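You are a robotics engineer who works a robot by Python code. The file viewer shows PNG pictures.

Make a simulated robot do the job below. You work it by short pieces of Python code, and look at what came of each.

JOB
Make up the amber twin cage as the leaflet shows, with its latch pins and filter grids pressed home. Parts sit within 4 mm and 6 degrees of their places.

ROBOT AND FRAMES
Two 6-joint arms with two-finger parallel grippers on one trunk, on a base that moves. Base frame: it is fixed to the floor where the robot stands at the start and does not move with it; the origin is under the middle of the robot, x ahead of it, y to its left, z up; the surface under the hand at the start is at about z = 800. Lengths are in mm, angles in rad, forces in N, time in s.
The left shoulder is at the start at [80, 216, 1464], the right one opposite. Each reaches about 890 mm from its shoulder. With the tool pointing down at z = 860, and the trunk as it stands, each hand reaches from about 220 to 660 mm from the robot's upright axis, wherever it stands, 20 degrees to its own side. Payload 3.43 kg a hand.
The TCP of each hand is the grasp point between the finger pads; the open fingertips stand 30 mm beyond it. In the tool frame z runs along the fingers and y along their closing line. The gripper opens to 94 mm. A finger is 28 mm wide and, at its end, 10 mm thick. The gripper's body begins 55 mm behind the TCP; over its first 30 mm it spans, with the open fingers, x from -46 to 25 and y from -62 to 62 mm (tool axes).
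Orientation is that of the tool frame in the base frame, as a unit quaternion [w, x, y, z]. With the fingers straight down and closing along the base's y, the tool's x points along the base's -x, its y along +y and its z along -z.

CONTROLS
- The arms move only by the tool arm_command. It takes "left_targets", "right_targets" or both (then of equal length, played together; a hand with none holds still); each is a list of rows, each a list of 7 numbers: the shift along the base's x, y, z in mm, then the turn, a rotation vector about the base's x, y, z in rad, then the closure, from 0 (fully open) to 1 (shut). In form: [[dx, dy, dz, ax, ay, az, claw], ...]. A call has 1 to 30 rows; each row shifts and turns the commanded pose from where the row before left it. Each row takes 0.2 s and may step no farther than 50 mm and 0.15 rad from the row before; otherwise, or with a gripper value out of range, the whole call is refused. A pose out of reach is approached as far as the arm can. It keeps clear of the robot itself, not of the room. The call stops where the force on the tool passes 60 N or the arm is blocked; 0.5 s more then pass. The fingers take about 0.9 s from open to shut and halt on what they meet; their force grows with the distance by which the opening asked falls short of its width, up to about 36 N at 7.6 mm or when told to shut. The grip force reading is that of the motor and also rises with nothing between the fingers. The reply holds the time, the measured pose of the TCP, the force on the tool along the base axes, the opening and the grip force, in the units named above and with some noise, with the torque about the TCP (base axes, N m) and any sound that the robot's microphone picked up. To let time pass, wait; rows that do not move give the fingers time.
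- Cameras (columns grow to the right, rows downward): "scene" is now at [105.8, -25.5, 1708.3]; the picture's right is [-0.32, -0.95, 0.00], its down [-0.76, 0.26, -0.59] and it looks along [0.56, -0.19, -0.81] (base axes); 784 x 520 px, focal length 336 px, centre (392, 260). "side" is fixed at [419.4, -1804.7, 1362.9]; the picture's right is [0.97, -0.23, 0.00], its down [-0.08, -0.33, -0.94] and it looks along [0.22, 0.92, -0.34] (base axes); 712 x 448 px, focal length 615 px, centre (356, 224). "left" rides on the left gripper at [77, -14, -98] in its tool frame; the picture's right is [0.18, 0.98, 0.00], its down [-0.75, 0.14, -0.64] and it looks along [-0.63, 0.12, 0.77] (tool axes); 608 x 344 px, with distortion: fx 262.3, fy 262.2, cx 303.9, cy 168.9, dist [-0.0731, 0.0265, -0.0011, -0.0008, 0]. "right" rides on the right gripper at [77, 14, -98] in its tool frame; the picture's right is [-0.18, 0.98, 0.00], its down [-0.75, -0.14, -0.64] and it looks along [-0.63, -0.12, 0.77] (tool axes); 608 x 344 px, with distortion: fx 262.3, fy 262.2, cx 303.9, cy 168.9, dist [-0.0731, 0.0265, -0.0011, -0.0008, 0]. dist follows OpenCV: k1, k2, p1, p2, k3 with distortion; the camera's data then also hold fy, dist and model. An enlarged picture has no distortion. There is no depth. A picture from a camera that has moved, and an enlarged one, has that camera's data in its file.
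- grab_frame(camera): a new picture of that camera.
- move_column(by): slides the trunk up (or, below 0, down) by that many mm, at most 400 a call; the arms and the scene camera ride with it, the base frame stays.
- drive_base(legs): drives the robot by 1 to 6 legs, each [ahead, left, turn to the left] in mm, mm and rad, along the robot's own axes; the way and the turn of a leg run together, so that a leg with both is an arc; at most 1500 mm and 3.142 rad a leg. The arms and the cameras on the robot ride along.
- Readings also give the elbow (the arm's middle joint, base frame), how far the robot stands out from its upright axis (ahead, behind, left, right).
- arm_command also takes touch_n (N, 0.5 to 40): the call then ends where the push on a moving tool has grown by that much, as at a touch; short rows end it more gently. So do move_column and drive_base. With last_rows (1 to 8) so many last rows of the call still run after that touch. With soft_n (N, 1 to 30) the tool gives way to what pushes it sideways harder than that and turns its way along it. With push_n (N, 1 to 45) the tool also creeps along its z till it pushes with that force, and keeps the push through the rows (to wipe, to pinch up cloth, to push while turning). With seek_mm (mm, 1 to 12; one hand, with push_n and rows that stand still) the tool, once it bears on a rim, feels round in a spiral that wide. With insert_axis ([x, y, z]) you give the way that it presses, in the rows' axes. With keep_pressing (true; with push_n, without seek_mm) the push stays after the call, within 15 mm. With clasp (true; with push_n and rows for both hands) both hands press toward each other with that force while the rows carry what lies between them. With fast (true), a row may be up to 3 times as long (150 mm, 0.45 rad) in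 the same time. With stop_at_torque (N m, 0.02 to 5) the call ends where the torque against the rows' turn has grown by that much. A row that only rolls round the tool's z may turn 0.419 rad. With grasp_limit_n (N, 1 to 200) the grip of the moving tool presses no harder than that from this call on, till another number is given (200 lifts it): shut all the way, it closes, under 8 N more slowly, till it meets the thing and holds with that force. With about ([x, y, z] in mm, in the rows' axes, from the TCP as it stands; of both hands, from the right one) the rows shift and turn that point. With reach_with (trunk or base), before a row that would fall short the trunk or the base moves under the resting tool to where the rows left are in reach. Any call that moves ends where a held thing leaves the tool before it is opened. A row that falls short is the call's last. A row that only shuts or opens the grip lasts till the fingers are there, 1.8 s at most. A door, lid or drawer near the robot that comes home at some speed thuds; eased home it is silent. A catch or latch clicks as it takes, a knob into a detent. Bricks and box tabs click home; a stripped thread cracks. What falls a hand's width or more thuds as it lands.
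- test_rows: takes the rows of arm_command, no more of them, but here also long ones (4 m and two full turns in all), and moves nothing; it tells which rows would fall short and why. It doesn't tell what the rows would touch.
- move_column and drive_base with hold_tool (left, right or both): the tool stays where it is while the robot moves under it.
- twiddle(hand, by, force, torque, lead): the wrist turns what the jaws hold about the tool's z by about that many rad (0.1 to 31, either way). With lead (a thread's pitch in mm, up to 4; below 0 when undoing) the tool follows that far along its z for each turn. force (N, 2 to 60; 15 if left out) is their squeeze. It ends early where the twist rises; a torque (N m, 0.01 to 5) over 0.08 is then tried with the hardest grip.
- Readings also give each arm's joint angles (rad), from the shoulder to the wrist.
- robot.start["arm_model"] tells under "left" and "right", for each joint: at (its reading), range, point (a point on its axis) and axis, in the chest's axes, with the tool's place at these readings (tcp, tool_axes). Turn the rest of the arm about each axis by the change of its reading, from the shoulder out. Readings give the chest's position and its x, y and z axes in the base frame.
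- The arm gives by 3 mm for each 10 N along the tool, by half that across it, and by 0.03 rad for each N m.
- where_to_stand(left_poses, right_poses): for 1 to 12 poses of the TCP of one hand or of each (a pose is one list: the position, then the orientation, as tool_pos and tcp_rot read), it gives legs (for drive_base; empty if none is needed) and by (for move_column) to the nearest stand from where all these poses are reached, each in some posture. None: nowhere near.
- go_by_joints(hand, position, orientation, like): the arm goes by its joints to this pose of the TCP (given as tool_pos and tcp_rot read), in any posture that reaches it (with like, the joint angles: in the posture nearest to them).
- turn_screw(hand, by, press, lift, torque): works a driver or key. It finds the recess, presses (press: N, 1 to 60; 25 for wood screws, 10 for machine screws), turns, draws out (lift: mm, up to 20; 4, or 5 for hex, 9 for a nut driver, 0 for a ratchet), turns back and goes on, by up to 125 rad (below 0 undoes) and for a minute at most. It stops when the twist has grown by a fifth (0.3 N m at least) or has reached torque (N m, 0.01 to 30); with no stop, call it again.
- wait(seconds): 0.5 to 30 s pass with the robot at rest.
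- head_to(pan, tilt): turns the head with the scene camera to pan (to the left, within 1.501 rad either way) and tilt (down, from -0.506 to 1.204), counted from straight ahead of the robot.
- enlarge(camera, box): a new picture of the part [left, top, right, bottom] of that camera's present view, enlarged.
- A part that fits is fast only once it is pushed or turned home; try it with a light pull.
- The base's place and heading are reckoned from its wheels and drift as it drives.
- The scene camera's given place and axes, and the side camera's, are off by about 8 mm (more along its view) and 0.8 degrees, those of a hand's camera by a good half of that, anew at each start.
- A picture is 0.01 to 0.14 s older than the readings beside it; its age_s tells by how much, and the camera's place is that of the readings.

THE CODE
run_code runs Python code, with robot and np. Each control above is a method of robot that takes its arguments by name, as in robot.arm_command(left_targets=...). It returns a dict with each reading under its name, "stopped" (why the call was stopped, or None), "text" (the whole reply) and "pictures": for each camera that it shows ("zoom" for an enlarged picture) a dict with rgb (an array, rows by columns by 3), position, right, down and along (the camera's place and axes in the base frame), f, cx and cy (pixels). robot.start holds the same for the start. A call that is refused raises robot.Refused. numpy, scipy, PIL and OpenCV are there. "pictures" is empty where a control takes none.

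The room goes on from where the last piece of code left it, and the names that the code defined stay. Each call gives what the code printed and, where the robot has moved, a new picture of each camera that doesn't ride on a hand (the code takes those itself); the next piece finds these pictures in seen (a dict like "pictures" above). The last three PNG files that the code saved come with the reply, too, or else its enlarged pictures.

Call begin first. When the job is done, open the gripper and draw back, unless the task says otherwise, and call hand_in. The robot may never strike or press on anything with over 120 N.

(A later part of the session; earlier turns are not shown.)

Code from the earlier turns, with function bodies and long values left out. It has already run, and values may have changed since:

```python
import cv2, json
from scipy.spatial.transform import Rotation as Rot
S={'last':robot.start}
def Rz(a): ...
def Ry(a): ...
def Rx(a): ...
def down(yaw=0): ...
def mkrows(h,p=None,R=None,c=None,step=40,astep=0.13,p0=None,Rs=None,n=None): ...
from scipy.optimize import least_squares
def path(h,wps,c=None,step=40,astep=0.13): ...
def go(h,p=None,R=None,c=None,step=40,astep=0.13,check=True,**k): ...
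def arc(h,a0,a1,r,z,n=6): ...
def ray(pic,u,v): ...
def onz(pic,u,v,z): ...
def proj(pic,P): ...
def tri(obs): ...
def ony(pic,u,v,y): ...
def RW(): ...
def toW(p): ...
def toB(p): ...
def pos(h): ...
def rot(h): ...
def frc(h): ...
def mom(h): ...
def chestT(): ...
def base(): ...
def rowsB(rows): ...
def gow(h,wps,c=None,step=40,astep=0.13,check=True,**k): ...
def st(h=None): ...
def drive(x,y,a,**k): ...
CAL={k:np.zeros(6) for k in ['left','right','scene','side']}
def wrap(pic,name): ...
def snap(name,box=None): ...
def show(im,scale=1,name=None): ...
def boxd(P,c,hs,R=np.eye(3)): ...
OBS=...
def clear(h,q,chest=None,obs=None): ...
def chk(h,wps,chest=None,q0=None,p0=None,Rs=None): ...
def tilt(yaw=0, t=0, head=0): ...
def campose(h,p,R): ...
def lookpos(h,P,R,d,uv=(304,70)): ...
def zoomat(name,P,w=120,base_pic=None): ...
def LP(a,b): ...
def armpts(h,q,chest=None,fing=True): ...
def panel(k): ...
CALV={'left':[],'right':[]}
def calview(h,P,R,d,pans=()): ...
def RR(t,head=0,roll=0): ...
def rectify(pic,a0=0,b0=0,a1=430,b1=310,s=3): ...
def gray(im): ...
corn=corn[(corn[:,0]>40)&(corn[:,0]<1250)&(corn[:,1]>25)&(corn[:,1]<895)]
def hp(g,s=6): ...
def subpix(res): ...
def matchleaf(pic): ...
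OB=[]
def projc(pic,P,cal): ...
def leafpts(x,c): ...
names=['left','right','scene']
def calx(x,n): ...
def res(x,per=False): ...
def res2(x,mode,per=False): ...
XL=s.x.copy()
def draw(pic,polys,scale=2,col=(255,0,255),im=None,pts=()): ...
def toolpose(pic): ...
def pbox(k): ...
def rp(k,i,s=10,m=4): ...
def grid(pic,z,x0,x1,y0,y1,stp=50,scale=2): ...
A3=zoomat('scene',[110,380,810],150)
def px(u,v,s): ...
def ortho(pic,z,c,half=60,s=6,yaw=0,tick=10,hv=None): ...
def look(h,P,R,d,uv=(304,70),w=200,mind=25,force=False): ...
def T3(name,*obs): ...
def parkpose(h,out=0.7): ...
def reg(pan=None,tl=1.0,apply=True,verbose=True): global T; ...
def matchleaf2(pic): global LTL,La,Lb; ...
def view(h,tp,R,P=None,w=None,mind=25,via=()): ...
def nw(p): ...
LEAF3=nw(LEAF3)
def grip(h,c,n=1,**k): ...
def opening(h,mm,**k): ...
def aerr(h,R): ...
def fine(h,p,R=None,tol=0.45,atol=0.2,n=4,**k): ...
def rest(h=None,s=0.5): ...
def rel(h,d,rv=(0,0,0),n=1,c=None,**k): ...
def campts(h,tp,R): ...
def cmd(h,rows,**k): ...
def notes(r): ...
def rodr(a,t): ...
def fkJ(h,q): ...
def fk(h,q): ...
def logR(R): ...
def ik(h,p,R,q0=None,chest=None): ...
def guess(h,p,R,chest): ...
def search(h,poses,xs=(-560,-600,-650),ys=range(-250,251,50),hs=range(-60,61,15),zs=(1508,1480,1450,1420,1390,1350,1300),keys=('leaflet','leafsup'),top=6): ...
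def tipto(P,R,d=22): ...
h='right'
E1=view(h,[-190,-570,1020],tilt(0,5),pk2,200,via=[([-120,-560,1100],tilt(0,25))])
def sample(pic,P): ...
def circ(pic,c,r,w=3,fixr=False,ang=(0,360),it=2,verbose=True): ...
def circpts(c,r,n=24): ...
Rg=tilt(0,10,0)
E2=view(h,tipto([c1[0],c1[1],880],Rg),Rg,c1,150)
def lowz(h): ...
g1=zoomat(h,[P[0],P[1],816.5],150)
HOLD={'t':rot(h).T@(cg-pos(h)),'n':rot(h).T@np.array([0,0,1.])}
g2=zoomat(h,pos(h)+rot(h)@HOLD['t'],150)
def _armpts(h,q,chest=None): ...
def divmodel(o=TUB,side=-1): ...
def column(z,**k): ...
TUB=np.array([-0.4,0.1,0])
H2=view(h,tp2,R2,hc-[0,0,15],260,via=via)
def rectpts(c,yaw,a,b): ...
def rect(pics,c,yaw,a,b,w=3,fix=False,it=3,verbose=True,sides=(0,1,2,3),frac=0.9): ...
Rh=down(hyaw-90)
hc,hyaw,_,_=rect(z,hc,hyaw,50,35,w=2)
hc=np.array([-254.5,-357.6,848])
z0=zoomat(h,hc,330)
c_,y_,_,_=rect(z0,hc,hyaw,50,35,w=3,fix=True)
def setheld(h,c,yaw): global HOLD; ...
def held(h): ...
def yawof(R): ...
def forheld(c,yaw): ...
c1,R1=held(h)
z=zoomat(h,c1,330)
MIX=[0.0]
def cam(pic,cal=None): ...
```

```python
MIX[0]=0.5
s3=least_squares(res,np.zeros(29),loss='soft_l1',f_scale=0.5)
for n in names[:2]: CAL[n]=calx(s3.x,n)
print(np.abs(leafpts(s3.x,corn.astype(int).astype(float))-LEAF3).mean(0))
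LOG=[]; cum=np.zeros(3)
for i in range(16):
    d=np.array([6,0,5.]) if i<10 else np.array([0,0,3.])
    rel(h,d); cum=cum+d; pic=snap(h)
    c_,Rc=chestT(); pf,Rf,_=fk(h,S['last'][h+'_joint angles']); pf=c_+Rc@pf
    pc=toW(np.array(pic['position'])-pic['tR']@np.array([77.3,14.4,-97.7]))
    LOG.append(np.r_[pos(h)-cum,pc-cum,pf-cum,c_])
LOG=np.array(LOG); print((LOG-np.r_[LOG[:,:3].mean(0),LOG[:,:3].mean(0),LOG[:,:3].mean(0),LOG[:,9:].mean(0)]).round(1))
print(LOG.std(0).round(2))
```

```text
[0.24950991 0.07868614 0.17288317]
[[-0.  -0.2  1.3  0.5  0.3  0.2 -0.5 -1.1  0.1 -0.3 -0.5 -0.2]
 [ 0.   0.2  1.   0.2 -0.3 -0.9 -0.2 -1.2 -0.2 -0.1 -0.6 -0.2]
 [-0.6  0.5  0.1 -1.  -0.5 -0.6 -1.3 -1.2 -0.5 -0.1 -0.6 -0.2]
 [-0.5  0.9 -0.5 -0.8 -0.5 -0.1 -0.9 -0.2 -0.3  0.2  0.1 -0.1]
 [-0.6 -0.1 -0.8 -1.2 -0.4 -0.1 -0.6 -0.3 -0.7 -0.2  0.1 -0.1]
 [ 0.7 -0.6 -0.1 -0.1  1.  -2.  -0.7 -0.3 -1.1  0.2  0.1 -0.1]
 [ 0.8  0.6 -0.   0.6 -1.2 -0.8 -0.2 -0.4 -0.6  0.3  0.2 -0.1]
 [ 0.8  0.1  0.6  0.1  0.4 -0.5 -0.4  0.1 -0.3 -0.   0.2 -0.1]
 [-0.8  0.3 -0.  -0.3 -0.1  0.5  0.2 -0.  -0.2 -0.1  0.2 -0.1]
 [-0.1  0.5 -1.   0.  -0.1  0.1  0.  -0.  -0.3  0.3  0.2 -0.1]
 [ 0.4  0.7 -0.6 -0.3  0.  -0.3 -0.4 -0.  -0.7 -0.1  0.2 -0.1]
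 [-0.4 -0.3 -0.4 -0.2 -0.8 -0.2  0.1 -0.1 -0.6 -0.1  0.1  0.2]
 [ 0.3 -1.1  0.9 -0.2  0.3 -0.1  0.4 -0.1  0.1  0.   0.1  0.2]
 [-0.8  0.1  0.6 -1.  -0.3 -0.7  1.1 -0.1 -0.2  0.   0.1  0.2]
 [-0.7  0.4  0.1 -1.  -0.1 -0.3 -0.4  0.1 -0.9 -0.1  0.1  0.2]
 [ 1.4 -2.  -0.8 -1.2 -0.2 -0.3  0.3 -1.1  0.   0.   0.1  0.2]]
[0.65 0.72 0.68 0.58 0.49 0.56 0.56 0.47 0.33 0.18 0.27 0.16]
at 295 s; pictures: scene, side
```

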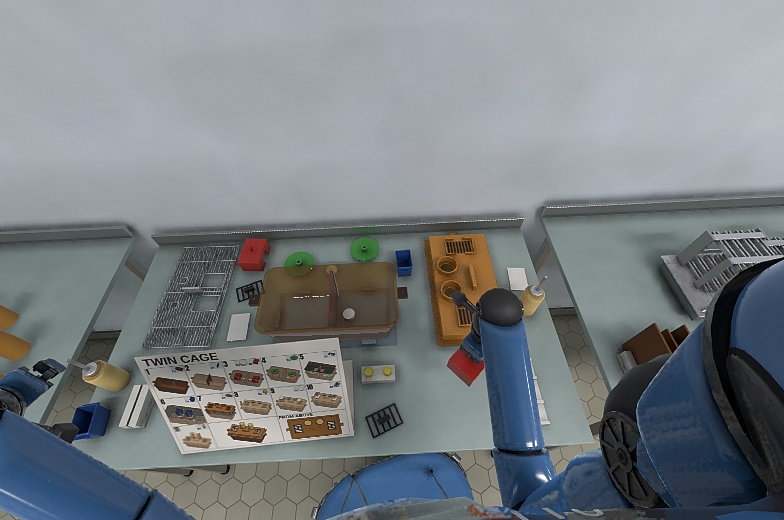

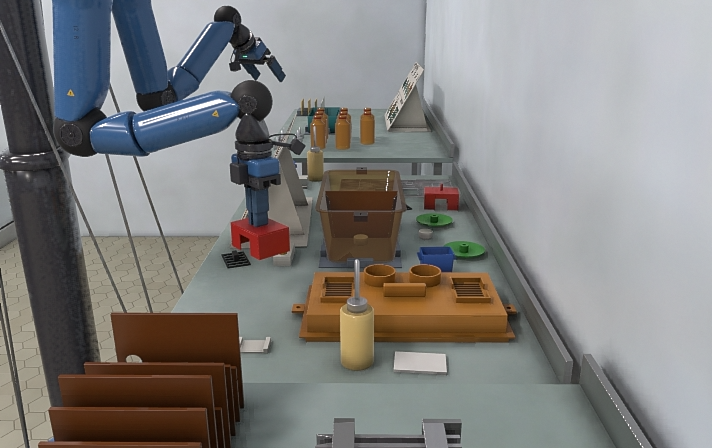

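```python
FKLOG={'left':[],'right':[]}
def upd(r):
    if 'left_tool_pos' in r:
        r=dict(r)
        for hh in ('left','right'):
            pf,Rf,_=fk(hh,r[hh+'_joint angles']); Rc=np.array(r['chest axes']).T; pf=np.array(r['chest position'])+Rc@pf
            raw=np.array(r[hh+'_tool_pos'],float); d=raw-pf
            if not FKLOG[hh] or np.linalg.norm(FKLOG[hh][-1][:3]-raw)>0.3: FKLOG[hh].append(np.r_[raw,Rc.T@d,np.linalg.norm(r[hh+'_contact_force'])])
            if np.linalg.norm(d)<3 and np.linalg.norm(r[hh+'_contact_force'])<4: r[hh+'_tool_pos']=list(raw-0.5*d)
        S['last']=r
    return r
MIX[0]=0.6
def fine(h,p,R=None,tol=0.7,atol=0.35,n=2,**k):
    R=rot(h) if R is None else R; i=0
    for i in range(n):
        e=np.array(p,float)-pos(h); a=aerr(h,R)
        if np.linalg.norm(e)<tol and np.linalg.norm(a)<atol: break
        if np.linalg.norm(e)<2: p_=pos(h)+0.75*e
        else: p_=p
        r=cmd(h,mkrows(h,p_,R if np.linalg.norm(a)>0.25 else None,step=30),**k)
        if r['stopped']: break
    print('fine err',(np.array(p,float)-pos(h)).round(2),aerr(h,R).round(2))
rest()
c1,R1=held(h); z=zoomat(h,c1,330); c_,y_,_,_=rect(z,c1,yawof(R1),50,35,w=3); setheld(h,c_,y_)
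HOLD['t'][:2]=[0.3,0]
tgt=TUB+[0,-110,854.8]; tp,Rp=forheld(tgt,0); print(tp,Rp[:,2])
wps=[([-130,-330,1045],down(-110)),([tp[0],-200,1045],Rp),([tp[0],tp[1],1045],Rp),([tp[0],tp[1],960],Rp)]
print(chk(h,wps+[(tp,Rp)])); gow(h,wps,step=30); fine(h,tp+[0,0,60],Rp); rest(); st(h)
b=snap(h); show(draw(b,[rectpts(tgt,0,50,35),rectpts(held(h)[0],yawof(held(h)[1]),50,35),circpts(TUB+[0,-203,938],3.5),circpts(TUB+[0,-40.3,822.7],18)],2))
```

```text
rect [-194.33 -357.61  965.16] yaw -48.16 size 100.7 70.3 inl 82 of 91
held [ 0.41 -0.49 32.2 ]
[  -0.39899709 -110.19999832  887.        ] [ 0.  0. -1.]
(6.9, {'table': 55, 'tub': -60}, array([-0.24,  0.5 ,  0.  ,  0.81,  0.  , -1.31,  2.07]))
fine err [0.81 0.67 1.17] [ 0.21  0.27 -0.01]
right p [  -0.9 -110.8  946.3] z [ 0.005 -0.004 -1.   ] yaw -89.8 F [-0.7  1.  -1.5] M [0.04 0.06 0.01] gap 6.6 gf 31.3 j [-0.24  0.44  0.    1.11 -0.01 -1.54  2.08]
stopped None t 300.6 base [-575.4 -165.7   15.2] chestz 1507.9
at 301 s; pictures: scene, side, v0061.png
```

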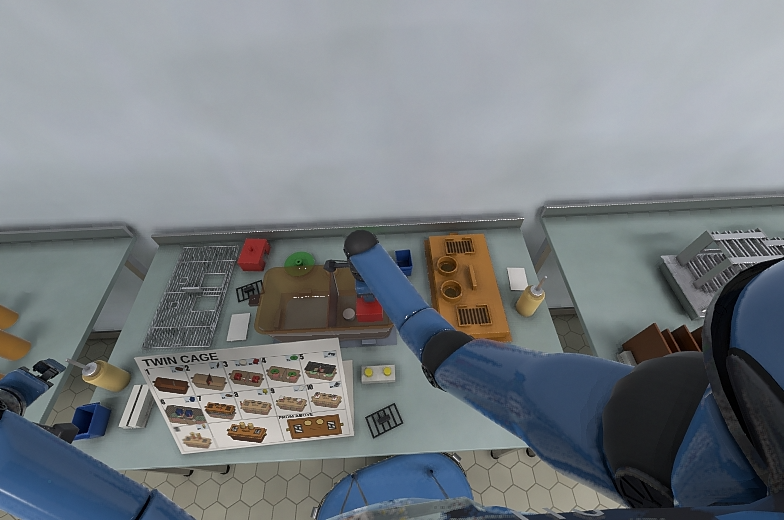

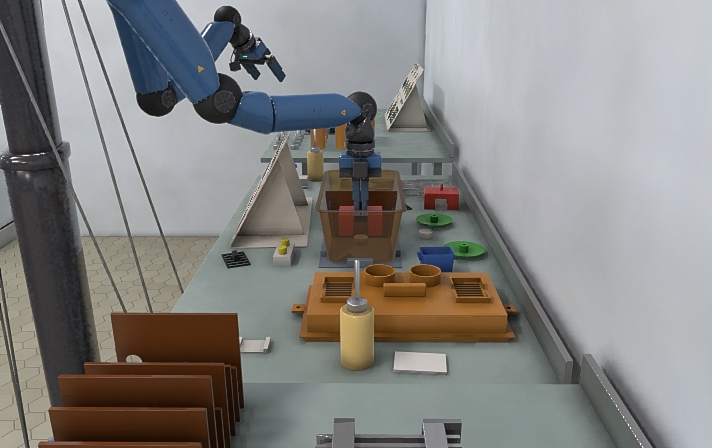

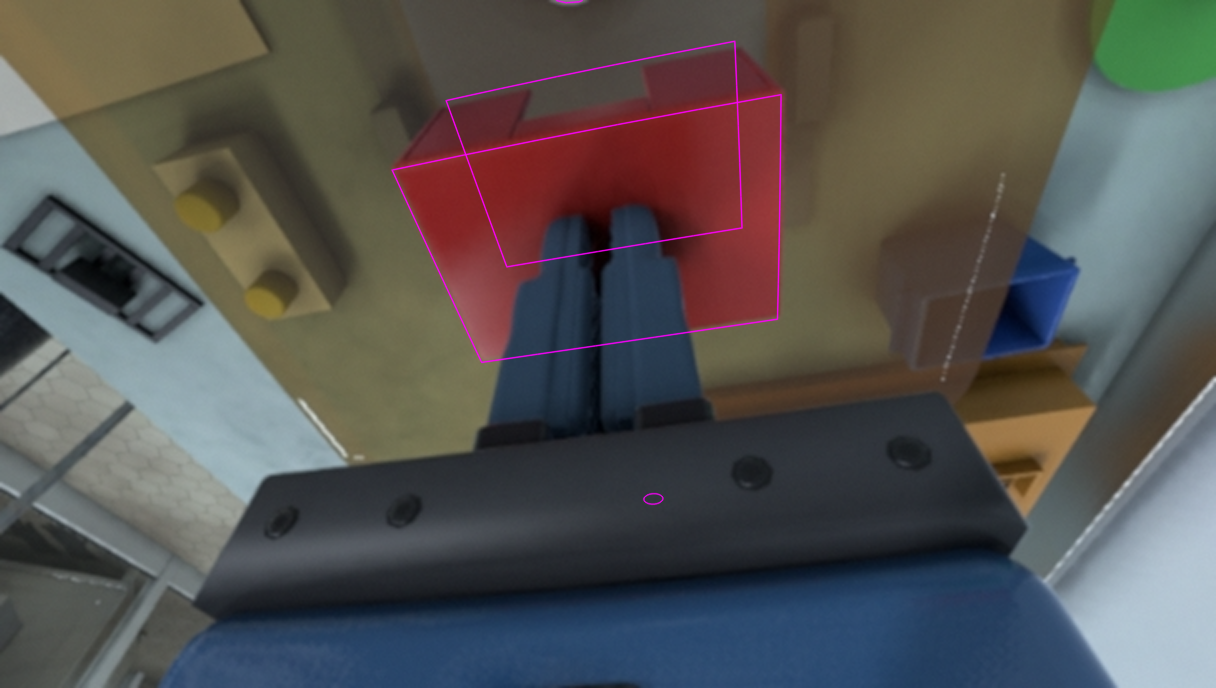

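```python
go(h,tp+[0,0,10],Rp,step=10,touch_n=4); fine(h,tp+[0,0,7],Rp,touch_n=4)
r=rel(h,[0,0,-11],n=10,touch_n=3); rest(); st(h); print(held(h)[0],yawof(held(h)[1]))
if r['stopped'] and abs(held(h)[0][2]-854.8)<2.5:
    rel(h,[0,0,0.3]); opening(h,24); rel(h,[0,0,40],n=3); go(h,[0,-100,1030],Rp); opening(h,94); rest()
    z=zoomat(h,tgt,260); c_,y_,_,_=rect(z,tgt,0,50,35,w=3); show(draw(z,[rectpts(tgt,0,50,35)],2))
    z2=zoomat(h,[0,-203,938],102); circ(z2,[0,-203,938],3.5,w=2.5); circ(z,[0,-40.3,822.7],18)
```

```text
fine err [-0.31 -0.52  0.3 ] [-0.21 -0.27  0.06]
  >> stopped in row 7 (right hand): the force on the tool changed by as much as was asked; 
right p [  -1.3 -109.4  887.9] z [-0.002  0.004 -1.   ] yaw -89.9 F [0.8 0.5 0. ] M [-0.02 -0.07  0.  ] gap 6.6 gf 31.8 j [-0.24  0.5   0.    0.82  0.   -1.32  2.07]
stopped None t 306.6 base [-575.4 -165.7   15.2] chestz 1507.9
[  -1.33944017 -108.93953887  855.70346484] -0.05791867788827152
rect [  -1.26 -109.4   854.8 ] yaw 0.02 size 100.3 70.2 inl 89 of 100
circ [   0.76 -203.4   938.  ] r 3.57 inl 56
circ [  7.16   2.45 822.7 ] r 62.02 inl 4
at 312 s; pictures: scene, side, v0062.png
```

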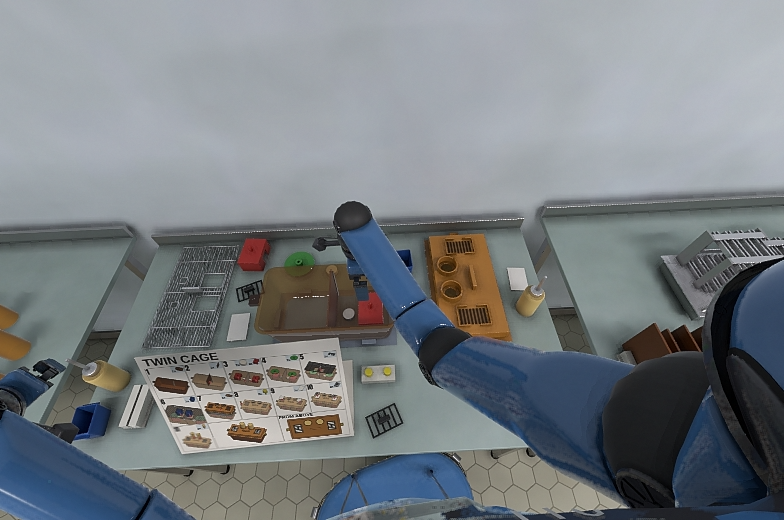

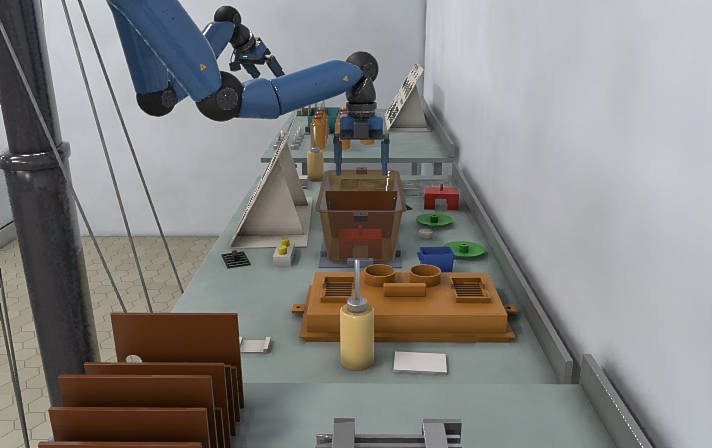

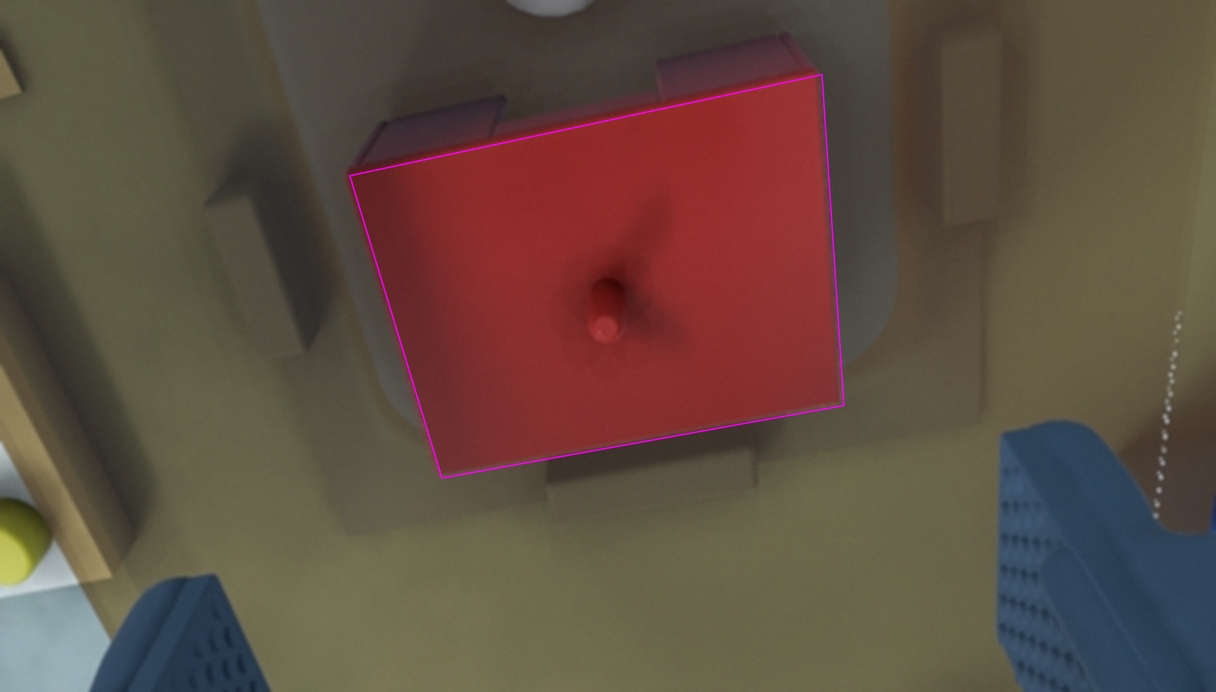

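```python
zs=tuple(range(1508,1300,-10))
for yw in (-90,-100):
    Rt=Rz(yw)@Rg
    print(yw); o=search('right',[(tipto([0,40,816],Rt),Rt)],xs=(-550,-570,-590),ys=range(-210,-60,15),hs=range(30,76,5),zs=zs,top=5)
    o=search('right',[(tipto([166,21,810],Rt),Rt),(tipto([0,40,816],Rt),Rt)],xs=(-550,-570,-590),ys=range(-210,-60,15),hs=range(30,76,5),zs=zs,top=5)
L=np.array(FKLOG['right']); print(L[:,3:6].mean(0),L[:,3:6].std(0))
```

```text
-90
(39, -550, -180, 45, [1508])
(36, -570, -210, 55, [1508])
(35, -590, -165, 50, [1508])
(33, -550, -150, 40, [1508])
(33, -550, -165, 40, [1498])
(39, -550, -180, 45, [1328, 1508])
(36, -570, -210, 55, [1328, 1508])
(33, -550, -150, 40, [1328, 1508])
(33, -550, -165, 40, [1318, 1498])
(33, -590, -165, 50, [1308, 1508])
-100
(39, -570, -180, 50, [1508])
(36, -550, -195, 50, [1508])
(36, -550, -210, 50, [1498])
(34, -570, -150, 45, [1508])
(33, -590, -180, 55, [1508])
(39, -570, -180, 50, [1318, 1508])
(36, -550, -195, 50, [1338, 1508])
(36, -550, -210, 50, [1318, 1498])
(34, -570, -150, 45, [1318, 1508])
(33, -590, -180, 55, [1318, 1508])
[ 0.63853541 -0.42819027 -0.48634067] [0.76041079 0.82254598 0.87036932]
at 312 s; pictures: none, as the robot has not moved
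```

```python
wps=[([0,-200,1070],tilt(-70,10,0)),parkpose('right')]
print(chk('right',wps)); gow('right',wps)
drive(-560,-178,47); reg(); st(); print(S['last']['stands out'])
```

```text
(0.0, {}, array([ 0.7 ,  0.05,  0.  ,  2.25, -0.  , -1.55,  0.  ]))
drove [-560.  -177.5   47.4] None
reg n 198 shift [-3.6   3.63  0.69] rms 0.14
left p [-637.7  482.3 1181. ] z [ 0.036  0.679 -0.733] yaw 87.0 F [-0.2  0.5 -1.1] M [ 0.02  0.   -0.02] gap 94.0 gf 0.2 j [ 0.7   0.05  0.    2.25 -0.   -1.55  0.01]
right p [ 103.1 -216.9 1182.4] z [ 0.675  0.076 -0.734] yaw 6.4 F [-0.4 -0.2 -0.1] M [-0.01 -0.01  0.01] gap 93.9 gf 0.1 j [ 0.7   0.05  0.    2.25  0.   -1.56  0.  ]
stopped None t 319.6 base [-560.5 -177.4   46.7] chestz 1508.0
[490.0, 374.0, 573.0, 572.0]
at 320 s; pictures: scene, side, 692_zoom.png
```

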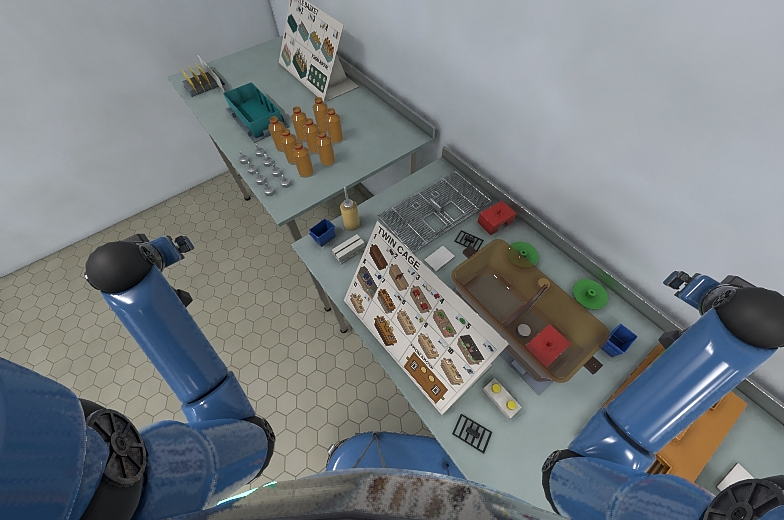

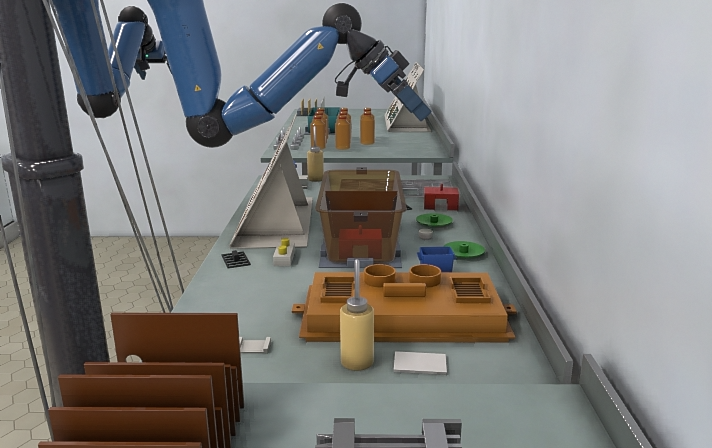

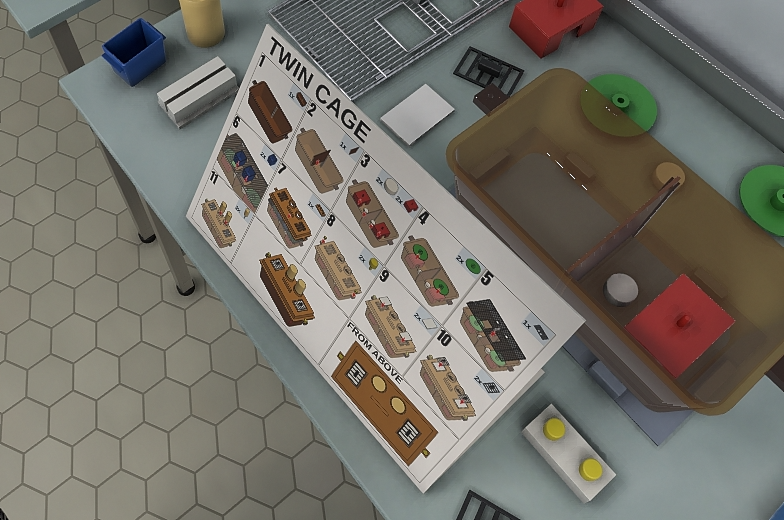

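```python
OBS['rail']=([335,0,825],[12,650,25],np.eye(3))
Rg1=Rz(90)@Rg
P=np.array([166,21.3,810.]); tp=tipto(P,Rg1,23)
b0=base()
def cfg(h,p,R,cz,q0=None):
    b0=base(); ch=[b0[0],b0[1],cz,b0[2]]; q,e=ik(h,p,R,guess(h,p,R,ch) if q0 is None else q0,ch); return round(e,1),q.round(2),{k:round(v) for k,v in clear(h,q,ch).items() if v<60}
for cz in [1400,1380,1360,1340]: print(cz,cfg(h,tp,Rg1,cz))
opening(h,52)
wps=[([140,-100,1110],tilt(50,20,40)),(tp+[0,0,255],Rg1)]
print(chk(h,wps)); gow(h,wps)
column(1360,touch_n=8); rest(); st(h)
z=zoomat(h,P,200); cp,_=circ(z,[P[0],P[1],816.5],17.8); show(draw(z,[circpts(cp,17.8)],1.5))
```

```text
1400 (0.0, array([ 0.37,  0.78,  0.  ,  0.47,  0.17, -1.18, -1.18]), {'table': 1, 'tub': 2})
1380 (0.0, array([ 0.37,  0.72,  0.  ,  0.65,  0.16, -1.3 , -1.16]), {'table': 1, 'tub': 2})
1360 (0.0, array([ 0.37,  0.69,  0.  ,  0.77,  0.16, -1.39, -1.14]), {'leaflet': 58, 'table': 1, 'tub': 2})
1340 (0.0, array([ 0.37,  0.68,  0.  ,  0.87,  0.16, -1.47, -1.13]), {'leaflet': 51, 'table': 1, 'tub': 2})
(0.0, {}, array([ 0.36,  0.68,  0.  ,  1.13,  0.16, -1.73, -1.09]))
right p [166.6  16.7 940.7] z [-0.003  0.177 -0.984] yaw 90.0 F [ 0.2  0.5 -0.1] M [0.01 0.02 0.01] gap 51.9 gf 0.1 j [ 0.36  0.68  0.    1.14  0.16 -1.73 -1.09]
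stopped None t 334.9 base [-560.5 -177.4   46.7] chestz 1362.5
circ [166.01  21.58 816.5 ] r 17.89 inl 68
at 335 s; pictures: scene, side, v0063.png
```

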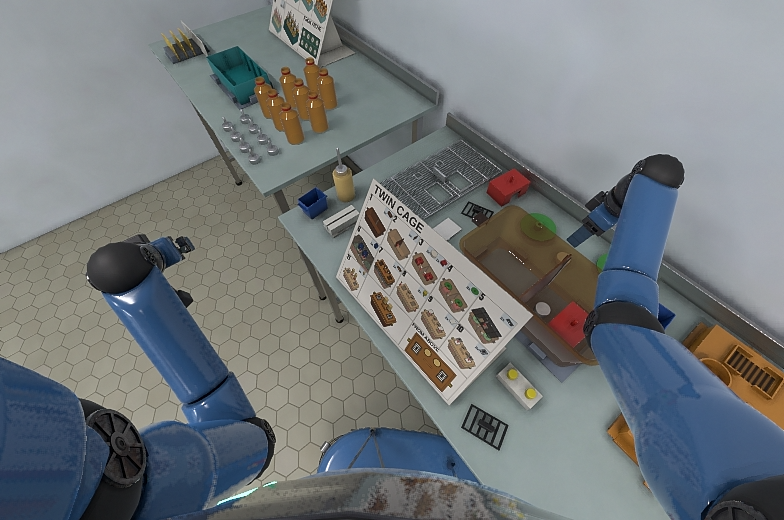

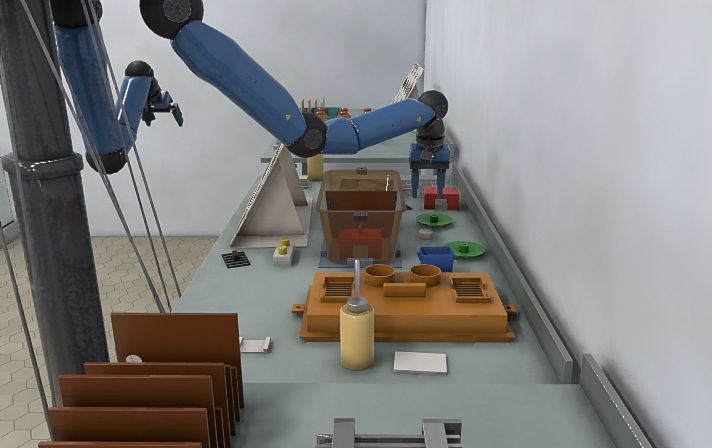

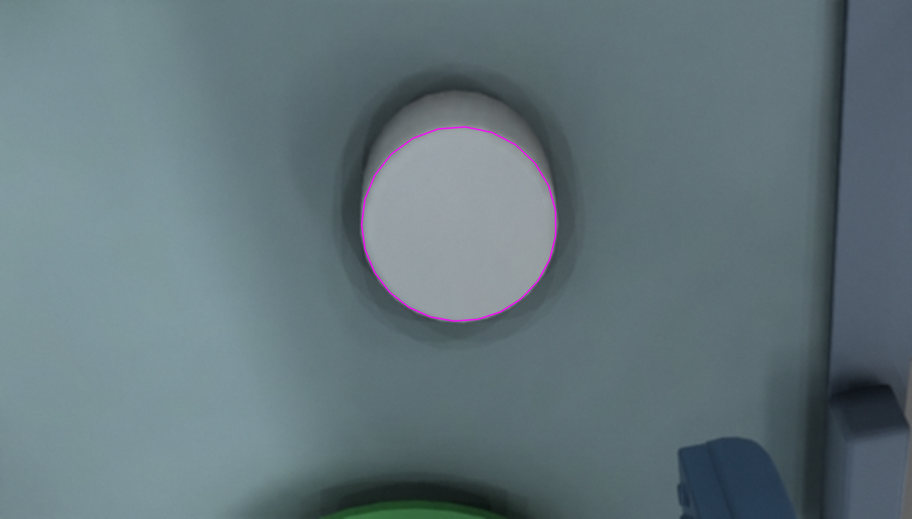

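```python
P=np.array([166,21.6,810.]); tp=tipto(P,Rg1,23); tp[2]=833.6
r=go(h,tp+[0,0,10],Rg1,step=15,touch_n=5)
if not r['stopped']:
    fine(h,tp,Rg1,touch_n=4); grip(h,1,grasp_limit_n=18); rest(); st(h)
    HOLD={'t':rot(h).T@(np.array([166,21.6,816.5])-pos(h))}; print(HOLD); HOLD['t'][1]=0
    rel(h,[0,0,60],n=4,touch_n=6); column(1508); rest(); st(h)
    g2=zoomat(h,pos(h)+rot(h)@HOLD['t'],150); cg,_=circ(g2,pos(h)+rot(h)@HOLD['t'],17.9,fixr=True); print(rot(h).T@(cg-pos(h)))
    show(draw(g2,[circpts(pos(h)+rot(h)@HOLD['t'],17.9)],1.5))
```

```text
fine err [ 0.57  0.49 -0.52] [-0.36 -0.16 -0.13]
right p [165.3  17.7 834.5] z [-0.004  0.175 -0.984] yaw 90.0 F [ 0.  -0.2  0.8] M [ 0.02 -0.01  0.01] gap 34.5 gf 16.2 j [ 0.36  0.7   0.    0.76  0.17 -1.38 -1.14]
stopped None t 342.8 base [-560.5 -177.4   46.7] chestz 1362.5
{'t': array([-0.66556161, -0.77840414, 18.38398837])}
right p [ 164.9   16.2 1040.2] z [-0.004  0.175 -0.984] yaw 90.0 F [-0.1 -1.2  0. ] M [-0.01 -0.02 -0.01] gap 34.5 gf 16.3 j [ 0.36  0.66  0.    1.02  0.16 -1.61 -1.11]
stopped None t 348.4 base [-560.5 -177.4   46.7] chestz 1505.0
circ [ 163.71   21.59 1022.27] r 17.9 inl 30
[-2.18071383  1.16416398 18.65860916]
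at 348 s; pictures: scene, side, v0064.png
```

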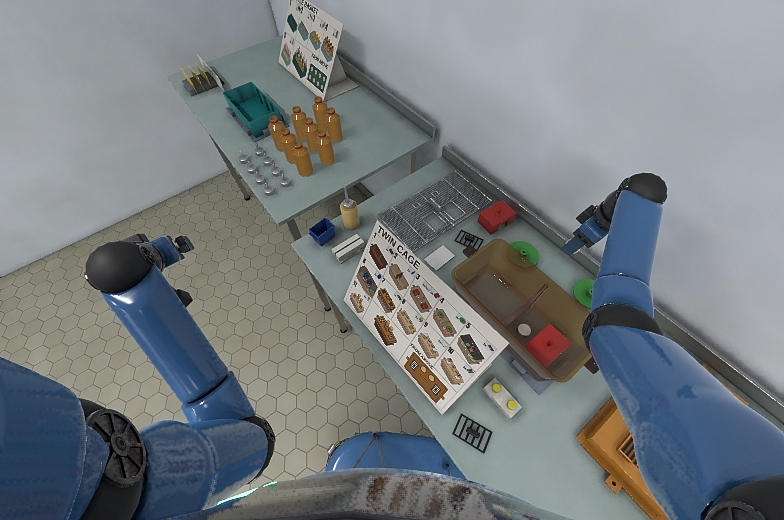

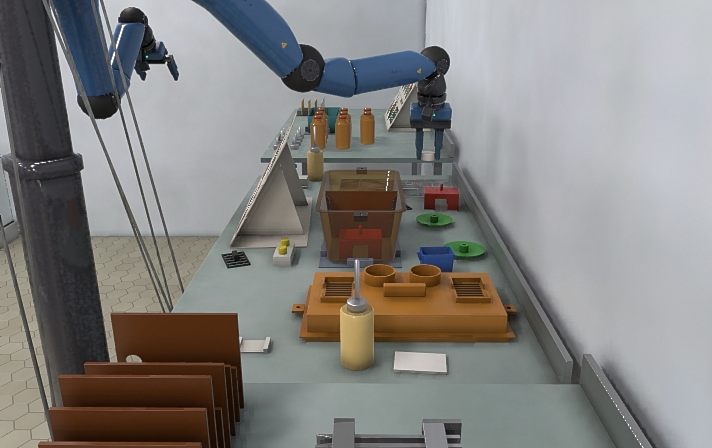

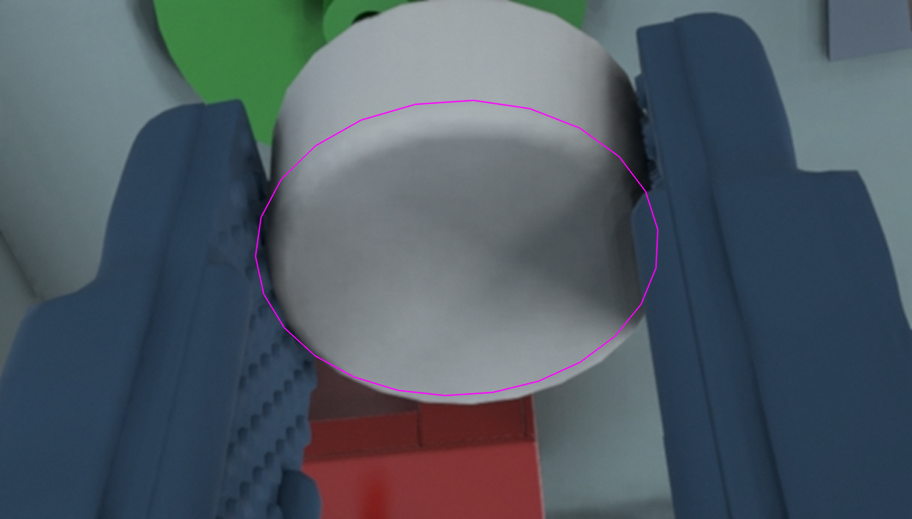

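```python
HOLD['t']=np.array([-1.3,0,18.3]); Rp=Rz(-90)@Rg
TUB=np.array([0.4,-0.2,0]); tgt=TUB+[0,40.1,823]; tp=tgt-Rp@HOLD['t']
wps=[([110,20,1050],Rz(0)@Rg),([60,45,1050],Rp),([tp[0],tp[1]+2,1020],Rp),([tp[0],tp[1]+2,960],Rp)]
print(chk(h,wps))
for zz in [1020,960,920,880,860,841]: print(zz,cfg(h,[tp[0],tp[1],zz],Rp,1508),cfg(h,[tp[0],tp[1],zz],Rp,1495)[1:])
```

```text
(0.0, {'leaflet': 35, 'tub': -14}, array([ 0.03,  0.41,  0.  ,  1.2 , -0.12, -1.73,  2.35]))
1020 (0.0, array([ 0.03,  0.4 ,  0.  ,  1.39, -0.13, -1.91,  2.32]), {'leaflet': 55, 'tub': 46}) (array([ 0.03,  0.4 ,  0.  ,  1.43, -0.13, -1.95,  2.31]), {'leaflet': 48, 'tub': 46})
960 (0.0, array([ 0.03,  0.39,  0.  ,  1.21, -0.12, -1.73,  2.34]), {'leaflet': 36, 'tub': -14}) (array([ 0.03,  0.39,  0.  ,  1.25, -0.13, -1.77,  2.34]), {'leaflet': 27, 'tub': -14})
920 (0.0, array([ 0.03,  0.42,  0.  ,  1.05, -0.12, -1.59,  2.36]), {'leaflet': 26, 'tub': -54}) (array([ 0.03,  0.41,  0.  ,  1.11, -0.12, -1.64,  2.35]), {'leaflet': 16, 'tub': -54})
880 (0.0, array([ 0.03,  0.46,  0.  ,  0.84, -0.12, -1.43,  2.38]), {'leaflet': 22, 'table': 48, 'tub': -60}) (array([ 0.03,  0.44,  0.  ,  0.92, -0.12, -1.49,  2.37]), {'leaflet': 10, 'table': 48, 'tub': -60})
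860 (0.0, array([ 0.03,  0.51,  0.  ,  0.7 , -0.13, -1.33,  2.39]), {'leaflet': 24, 'table': 28, 'tub': -60}) (array([ 0.03,  0.48,  0.  ,  0.79, -0.13, -1.4 ,  2.38]), {'leaflet': 10, 'table': 28, 'tub': -60})
841 (0.0, array([ 0.03,  0.58,  0.  ,  0.49, -0.13, -1.2 ,  2.41]), {'leaflet': 33, 'table': 9, 'tub': -60}) (array([ 0.03,  0.53,  0.  ,  0.64, -0.13, -1.3 ,  2.4 ]), {'leaflet': 14, 'table': 9, 'tub': -60})
at 348 s; pictures: none, as the robot has not moved
```

```python
column(1508)
gow(h,wps,step=30); rest(); st(h)
def armoverlay(name,h,P,w,scale=1.5):
    pic=zoomat(name,P,w); A,na=armpts(h,np.array(S['last'][h+'_joint angles']))
    im=draw(pic,[[LP(0,0),LP(427,0),LP(427,308)]],scale,col=(0,255,0)); C,M=cam(pic)
    for a in A[:na]:
        u,v=(proj(pic,a[:3])[0]+0.5)*scale; rr=a[3]*pic['f']/((a[:3]-C)@M[2])*scale; cv2.circle(im,(int(u),int(v)),int(rr),(255,0,255),1)
    return im
show(armoverlay('side',h,[-150,-50,1100],300))
z=snap(h,[170,0,480,175]); show(draw(z,divmodel(TUB,1)+[circpts(tgt,17.8)],2))
```

```text
right p [  0.6  45.8 960.6] z [ 0.001 -0.173 -0.985] yaw -89.9 F [ 0.1 -0.8 -0.2] M [ 0.04 -0.   -0.01] gap 34.5 gf 16.4 j [ 0.03  0.4   0.    1.2  -0.13 -1.72  2.35]
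stopped None t 357.0 base [-560.5 -177.4   46.7] chestz 1508.6
at 357 s; pictures: scene, side, v0065.png, v0066.png
```

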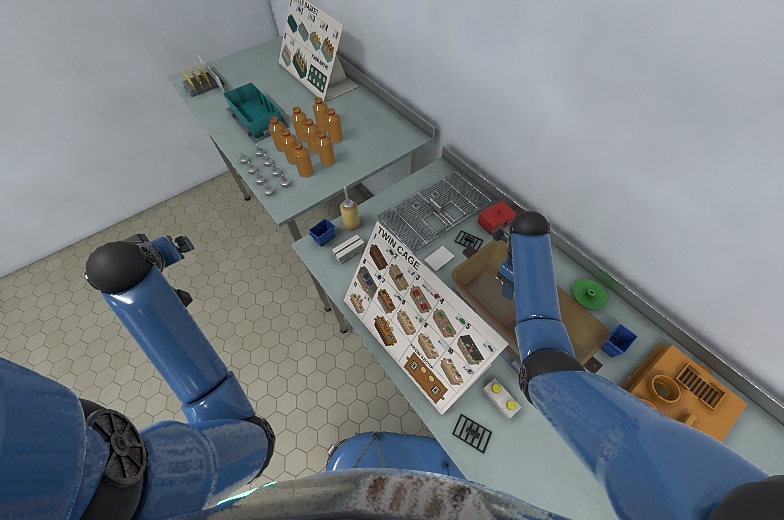

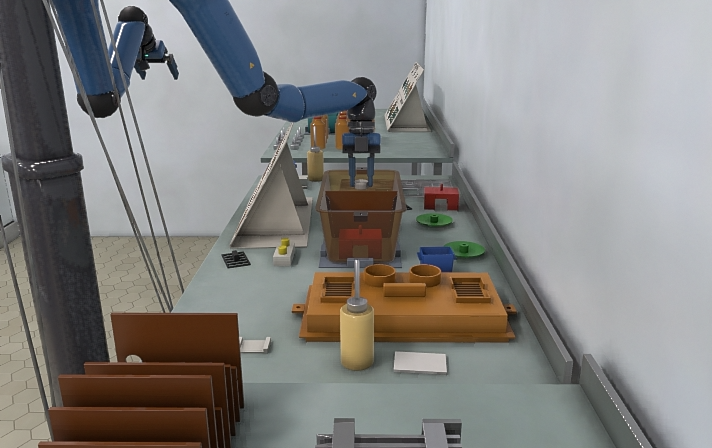

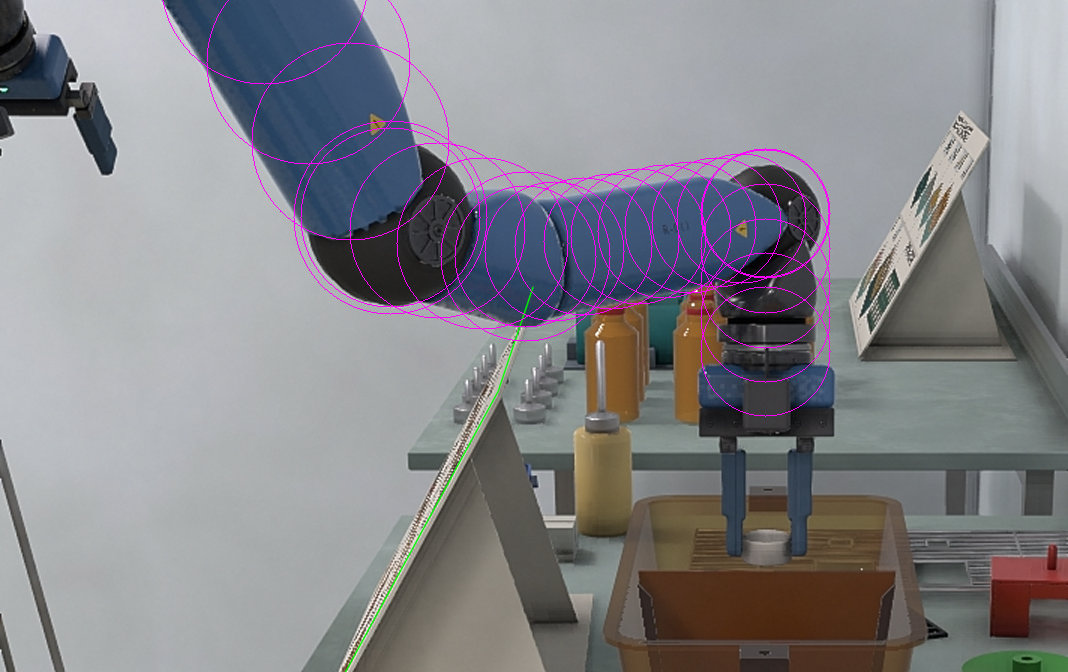

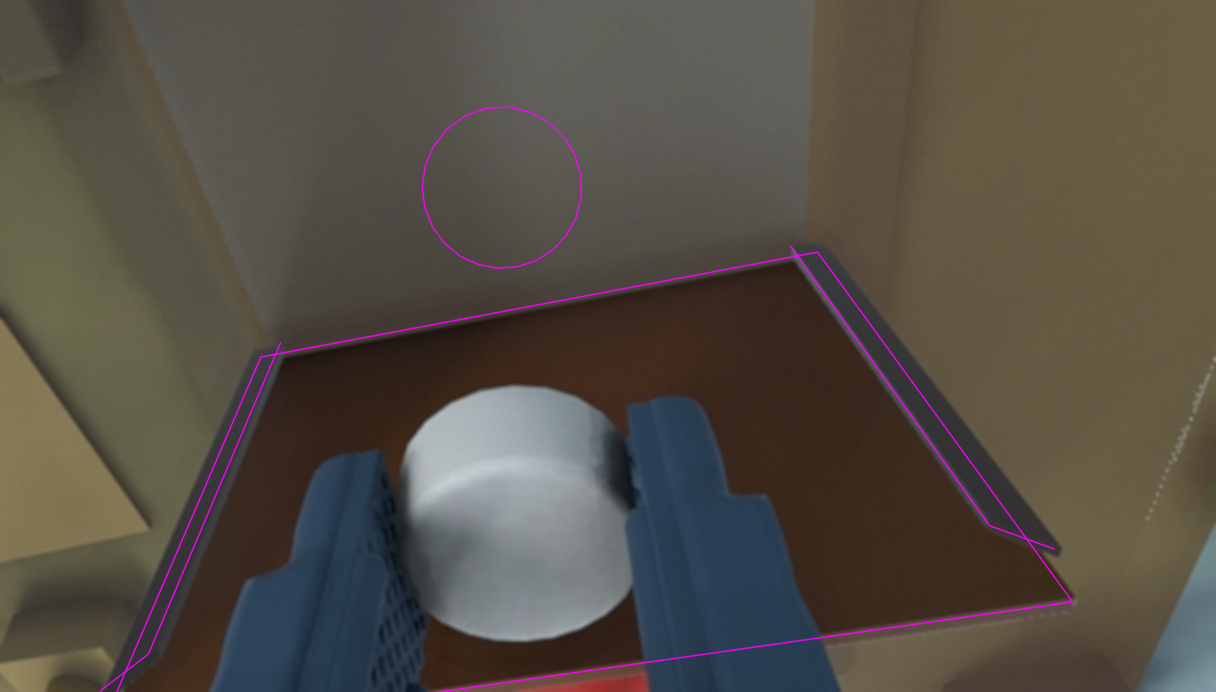

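```python
r=go(h,tp+[0,1,14],Rp,step=12,touch_n=5)
assert not r['stopped']
fine(h,tp+[0,0,7],Rp,touch_n=5)
r=rel(h,[0,0,-10],n=9,touch_n=3); rest(); st(h); c_=pos(h)+rot(h)@HOLD['t']; print('puck top at',c_)
if r['stopped'] and abs(c_[2]-823)<2.5:
    rel(h,[0,0,0.3]); opening(h,48); rel(h,[0,3,25],n=2); rel(h,[0,0,105],n=4,touch_n=8); rest()
    z=snap(h,[170,0,480,175]); cp,rp_=circ(z,tgt,17.8); show(draw(z,divmodel(TUB,1)+[circpts(tgt,17.8)],2))
```

```text
fine err [ 0.91  0.11 -1.49] [-0.04  0.03 -0.12]
  >> stopped in row 9 (right hand): the force on the tool changed by as much as was asked; 
right p [  0.3  45.  841.4] z [ 0.001 -0.176 -0.984] yaw -89.9 F [ 0.8 -0.   0.8] M [-0.03  0.    0.02] gap 34.5 gf 16.2 j [ 0.03  0.6   0.    0.46 -0.13 -1.19  2.41]
stopped None t 365.5 base [-560.5 -177.4   46.7] chestz 1508.8
puck top at [  0.31758729  40.48184843 823.63774465]
circ [  1.05  40.28 823.  ] r 17.86 inl 66
at 373 s; pictures: scene, side, v0067.png
```

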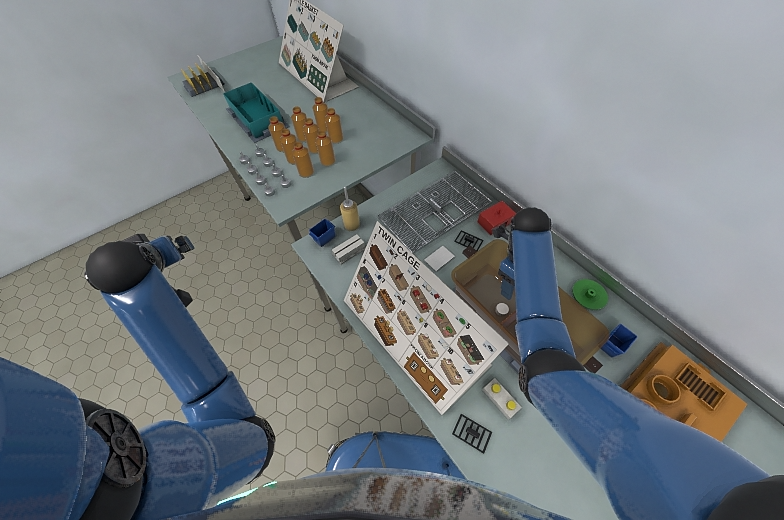

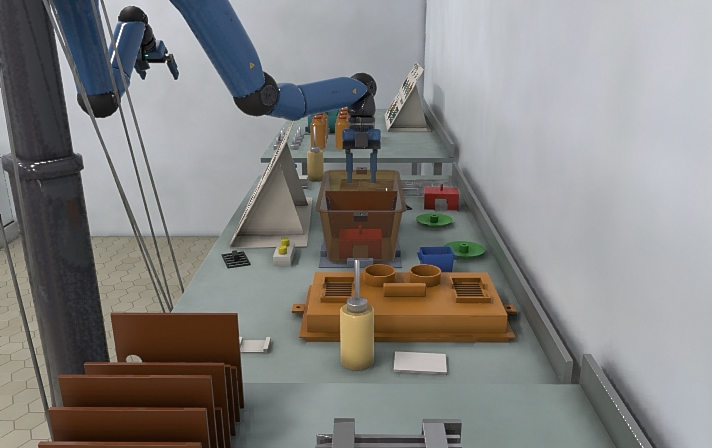

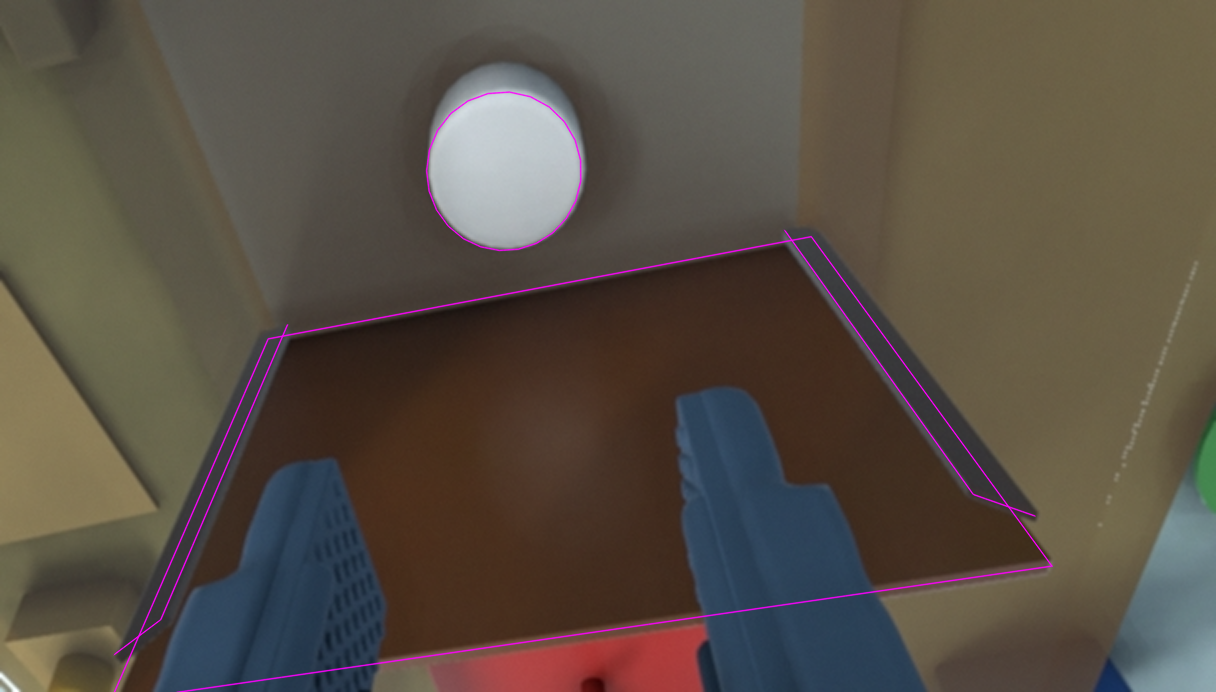

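```python
wps=[([40,30,1060],Rp),([80,-100,1110],tilt(-50,15,0)),parkpose('right')]
print(chk('right',wps)); gow('right',wps); opening(h,94)
hl=np.array([onz(A3,*px(u,v,1.5),848) for u,v in [(757,50),(904,58),(877,213),(723,207)]]); print(hl.round(1),hl.mean(0))
wL=nw([194.5,130.5,822]); wR=nw([240.1,-89.9,822]); print(wL,wR)
zs=tuple(range(1508,1270,-20)); kw=dict(xs=(-555,-580),ys=range(-220,241,20),hs=range(-70,71,5),zs=zs,top=4)
print('hut'); o=search('left',[([*hl.mean(0)[:2],880],down(0)),([0,110,887],down(0)),([0,110,930],down(0))],**kw)
print('wL left'); o=search('left',[([*wL[:2],837],down(-90)),([0,110,892],down(0)),([0,110,930],down(0))],**kw)
print('wL right'); o=search('right',[([*wL[:2],837],down(90)),([0,110,892],down(0)),([0,110,930],down(0))],**kw)
print('wR'); o=search('right',[([*wR[:2],837],down(90)),([0,-110,892],down(0)),([0,-110,930],down(0))],**kw)
```

```text
(0.0, {'leaflet': 50, 'tub': 19}, array([ 0.7 ,  0.05,  0.  ,  2.25,  0.  , -1.55, -0.  ]))
[[289.9 313.2 848. ]
 [283.4 243.  848. ]
 [185.4 251.  848. ]
 [190.1 321.2 848. ]] [237.21548328 282.12226798 848.        ]
[200.73330729 132.3463235  822.        ] [249.98124227 -87.26733933 822.        ]
hut
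(18, -555, 240, -25, [1308, 1508, 1508])
(17, -580, 240, -30, [1288, 1508, 1508])
(11, -555, 220, -25, [1308, 1508, 1508])
(11, -580, 220, -30, [1288, 1508, 1508])
wL left
(10, -555, 240, -30, [1288, 1508, 1508])
(4, -555, 220, -30, [1308, 1508, 1508])
(3, -555, 140, -20, [1288, 1508, 1508])
(3, -580, -40, -20, [1288, 1508, 1508])
wL right
(10, -555, -200, 65, [1288, 1508, 1508])
(10, -555, -220, 70, [1288, 1508, 1508])
(6, -555, -120, 50, [1288, 1508, 1508])
(2, -555, 200, 15, [1288, 1508, 1508])
wR
(62, -555, -100, 35, [1288, 1508, 1508])
(64, -555, -120, 40, [1308, 1508, 1508])
(66, -555, -140, 45, [1328, 1508, 1508])
(78, -555, -160, 40, [1288, 1508, 1508])
at 378 s; pictures: scene, side
```

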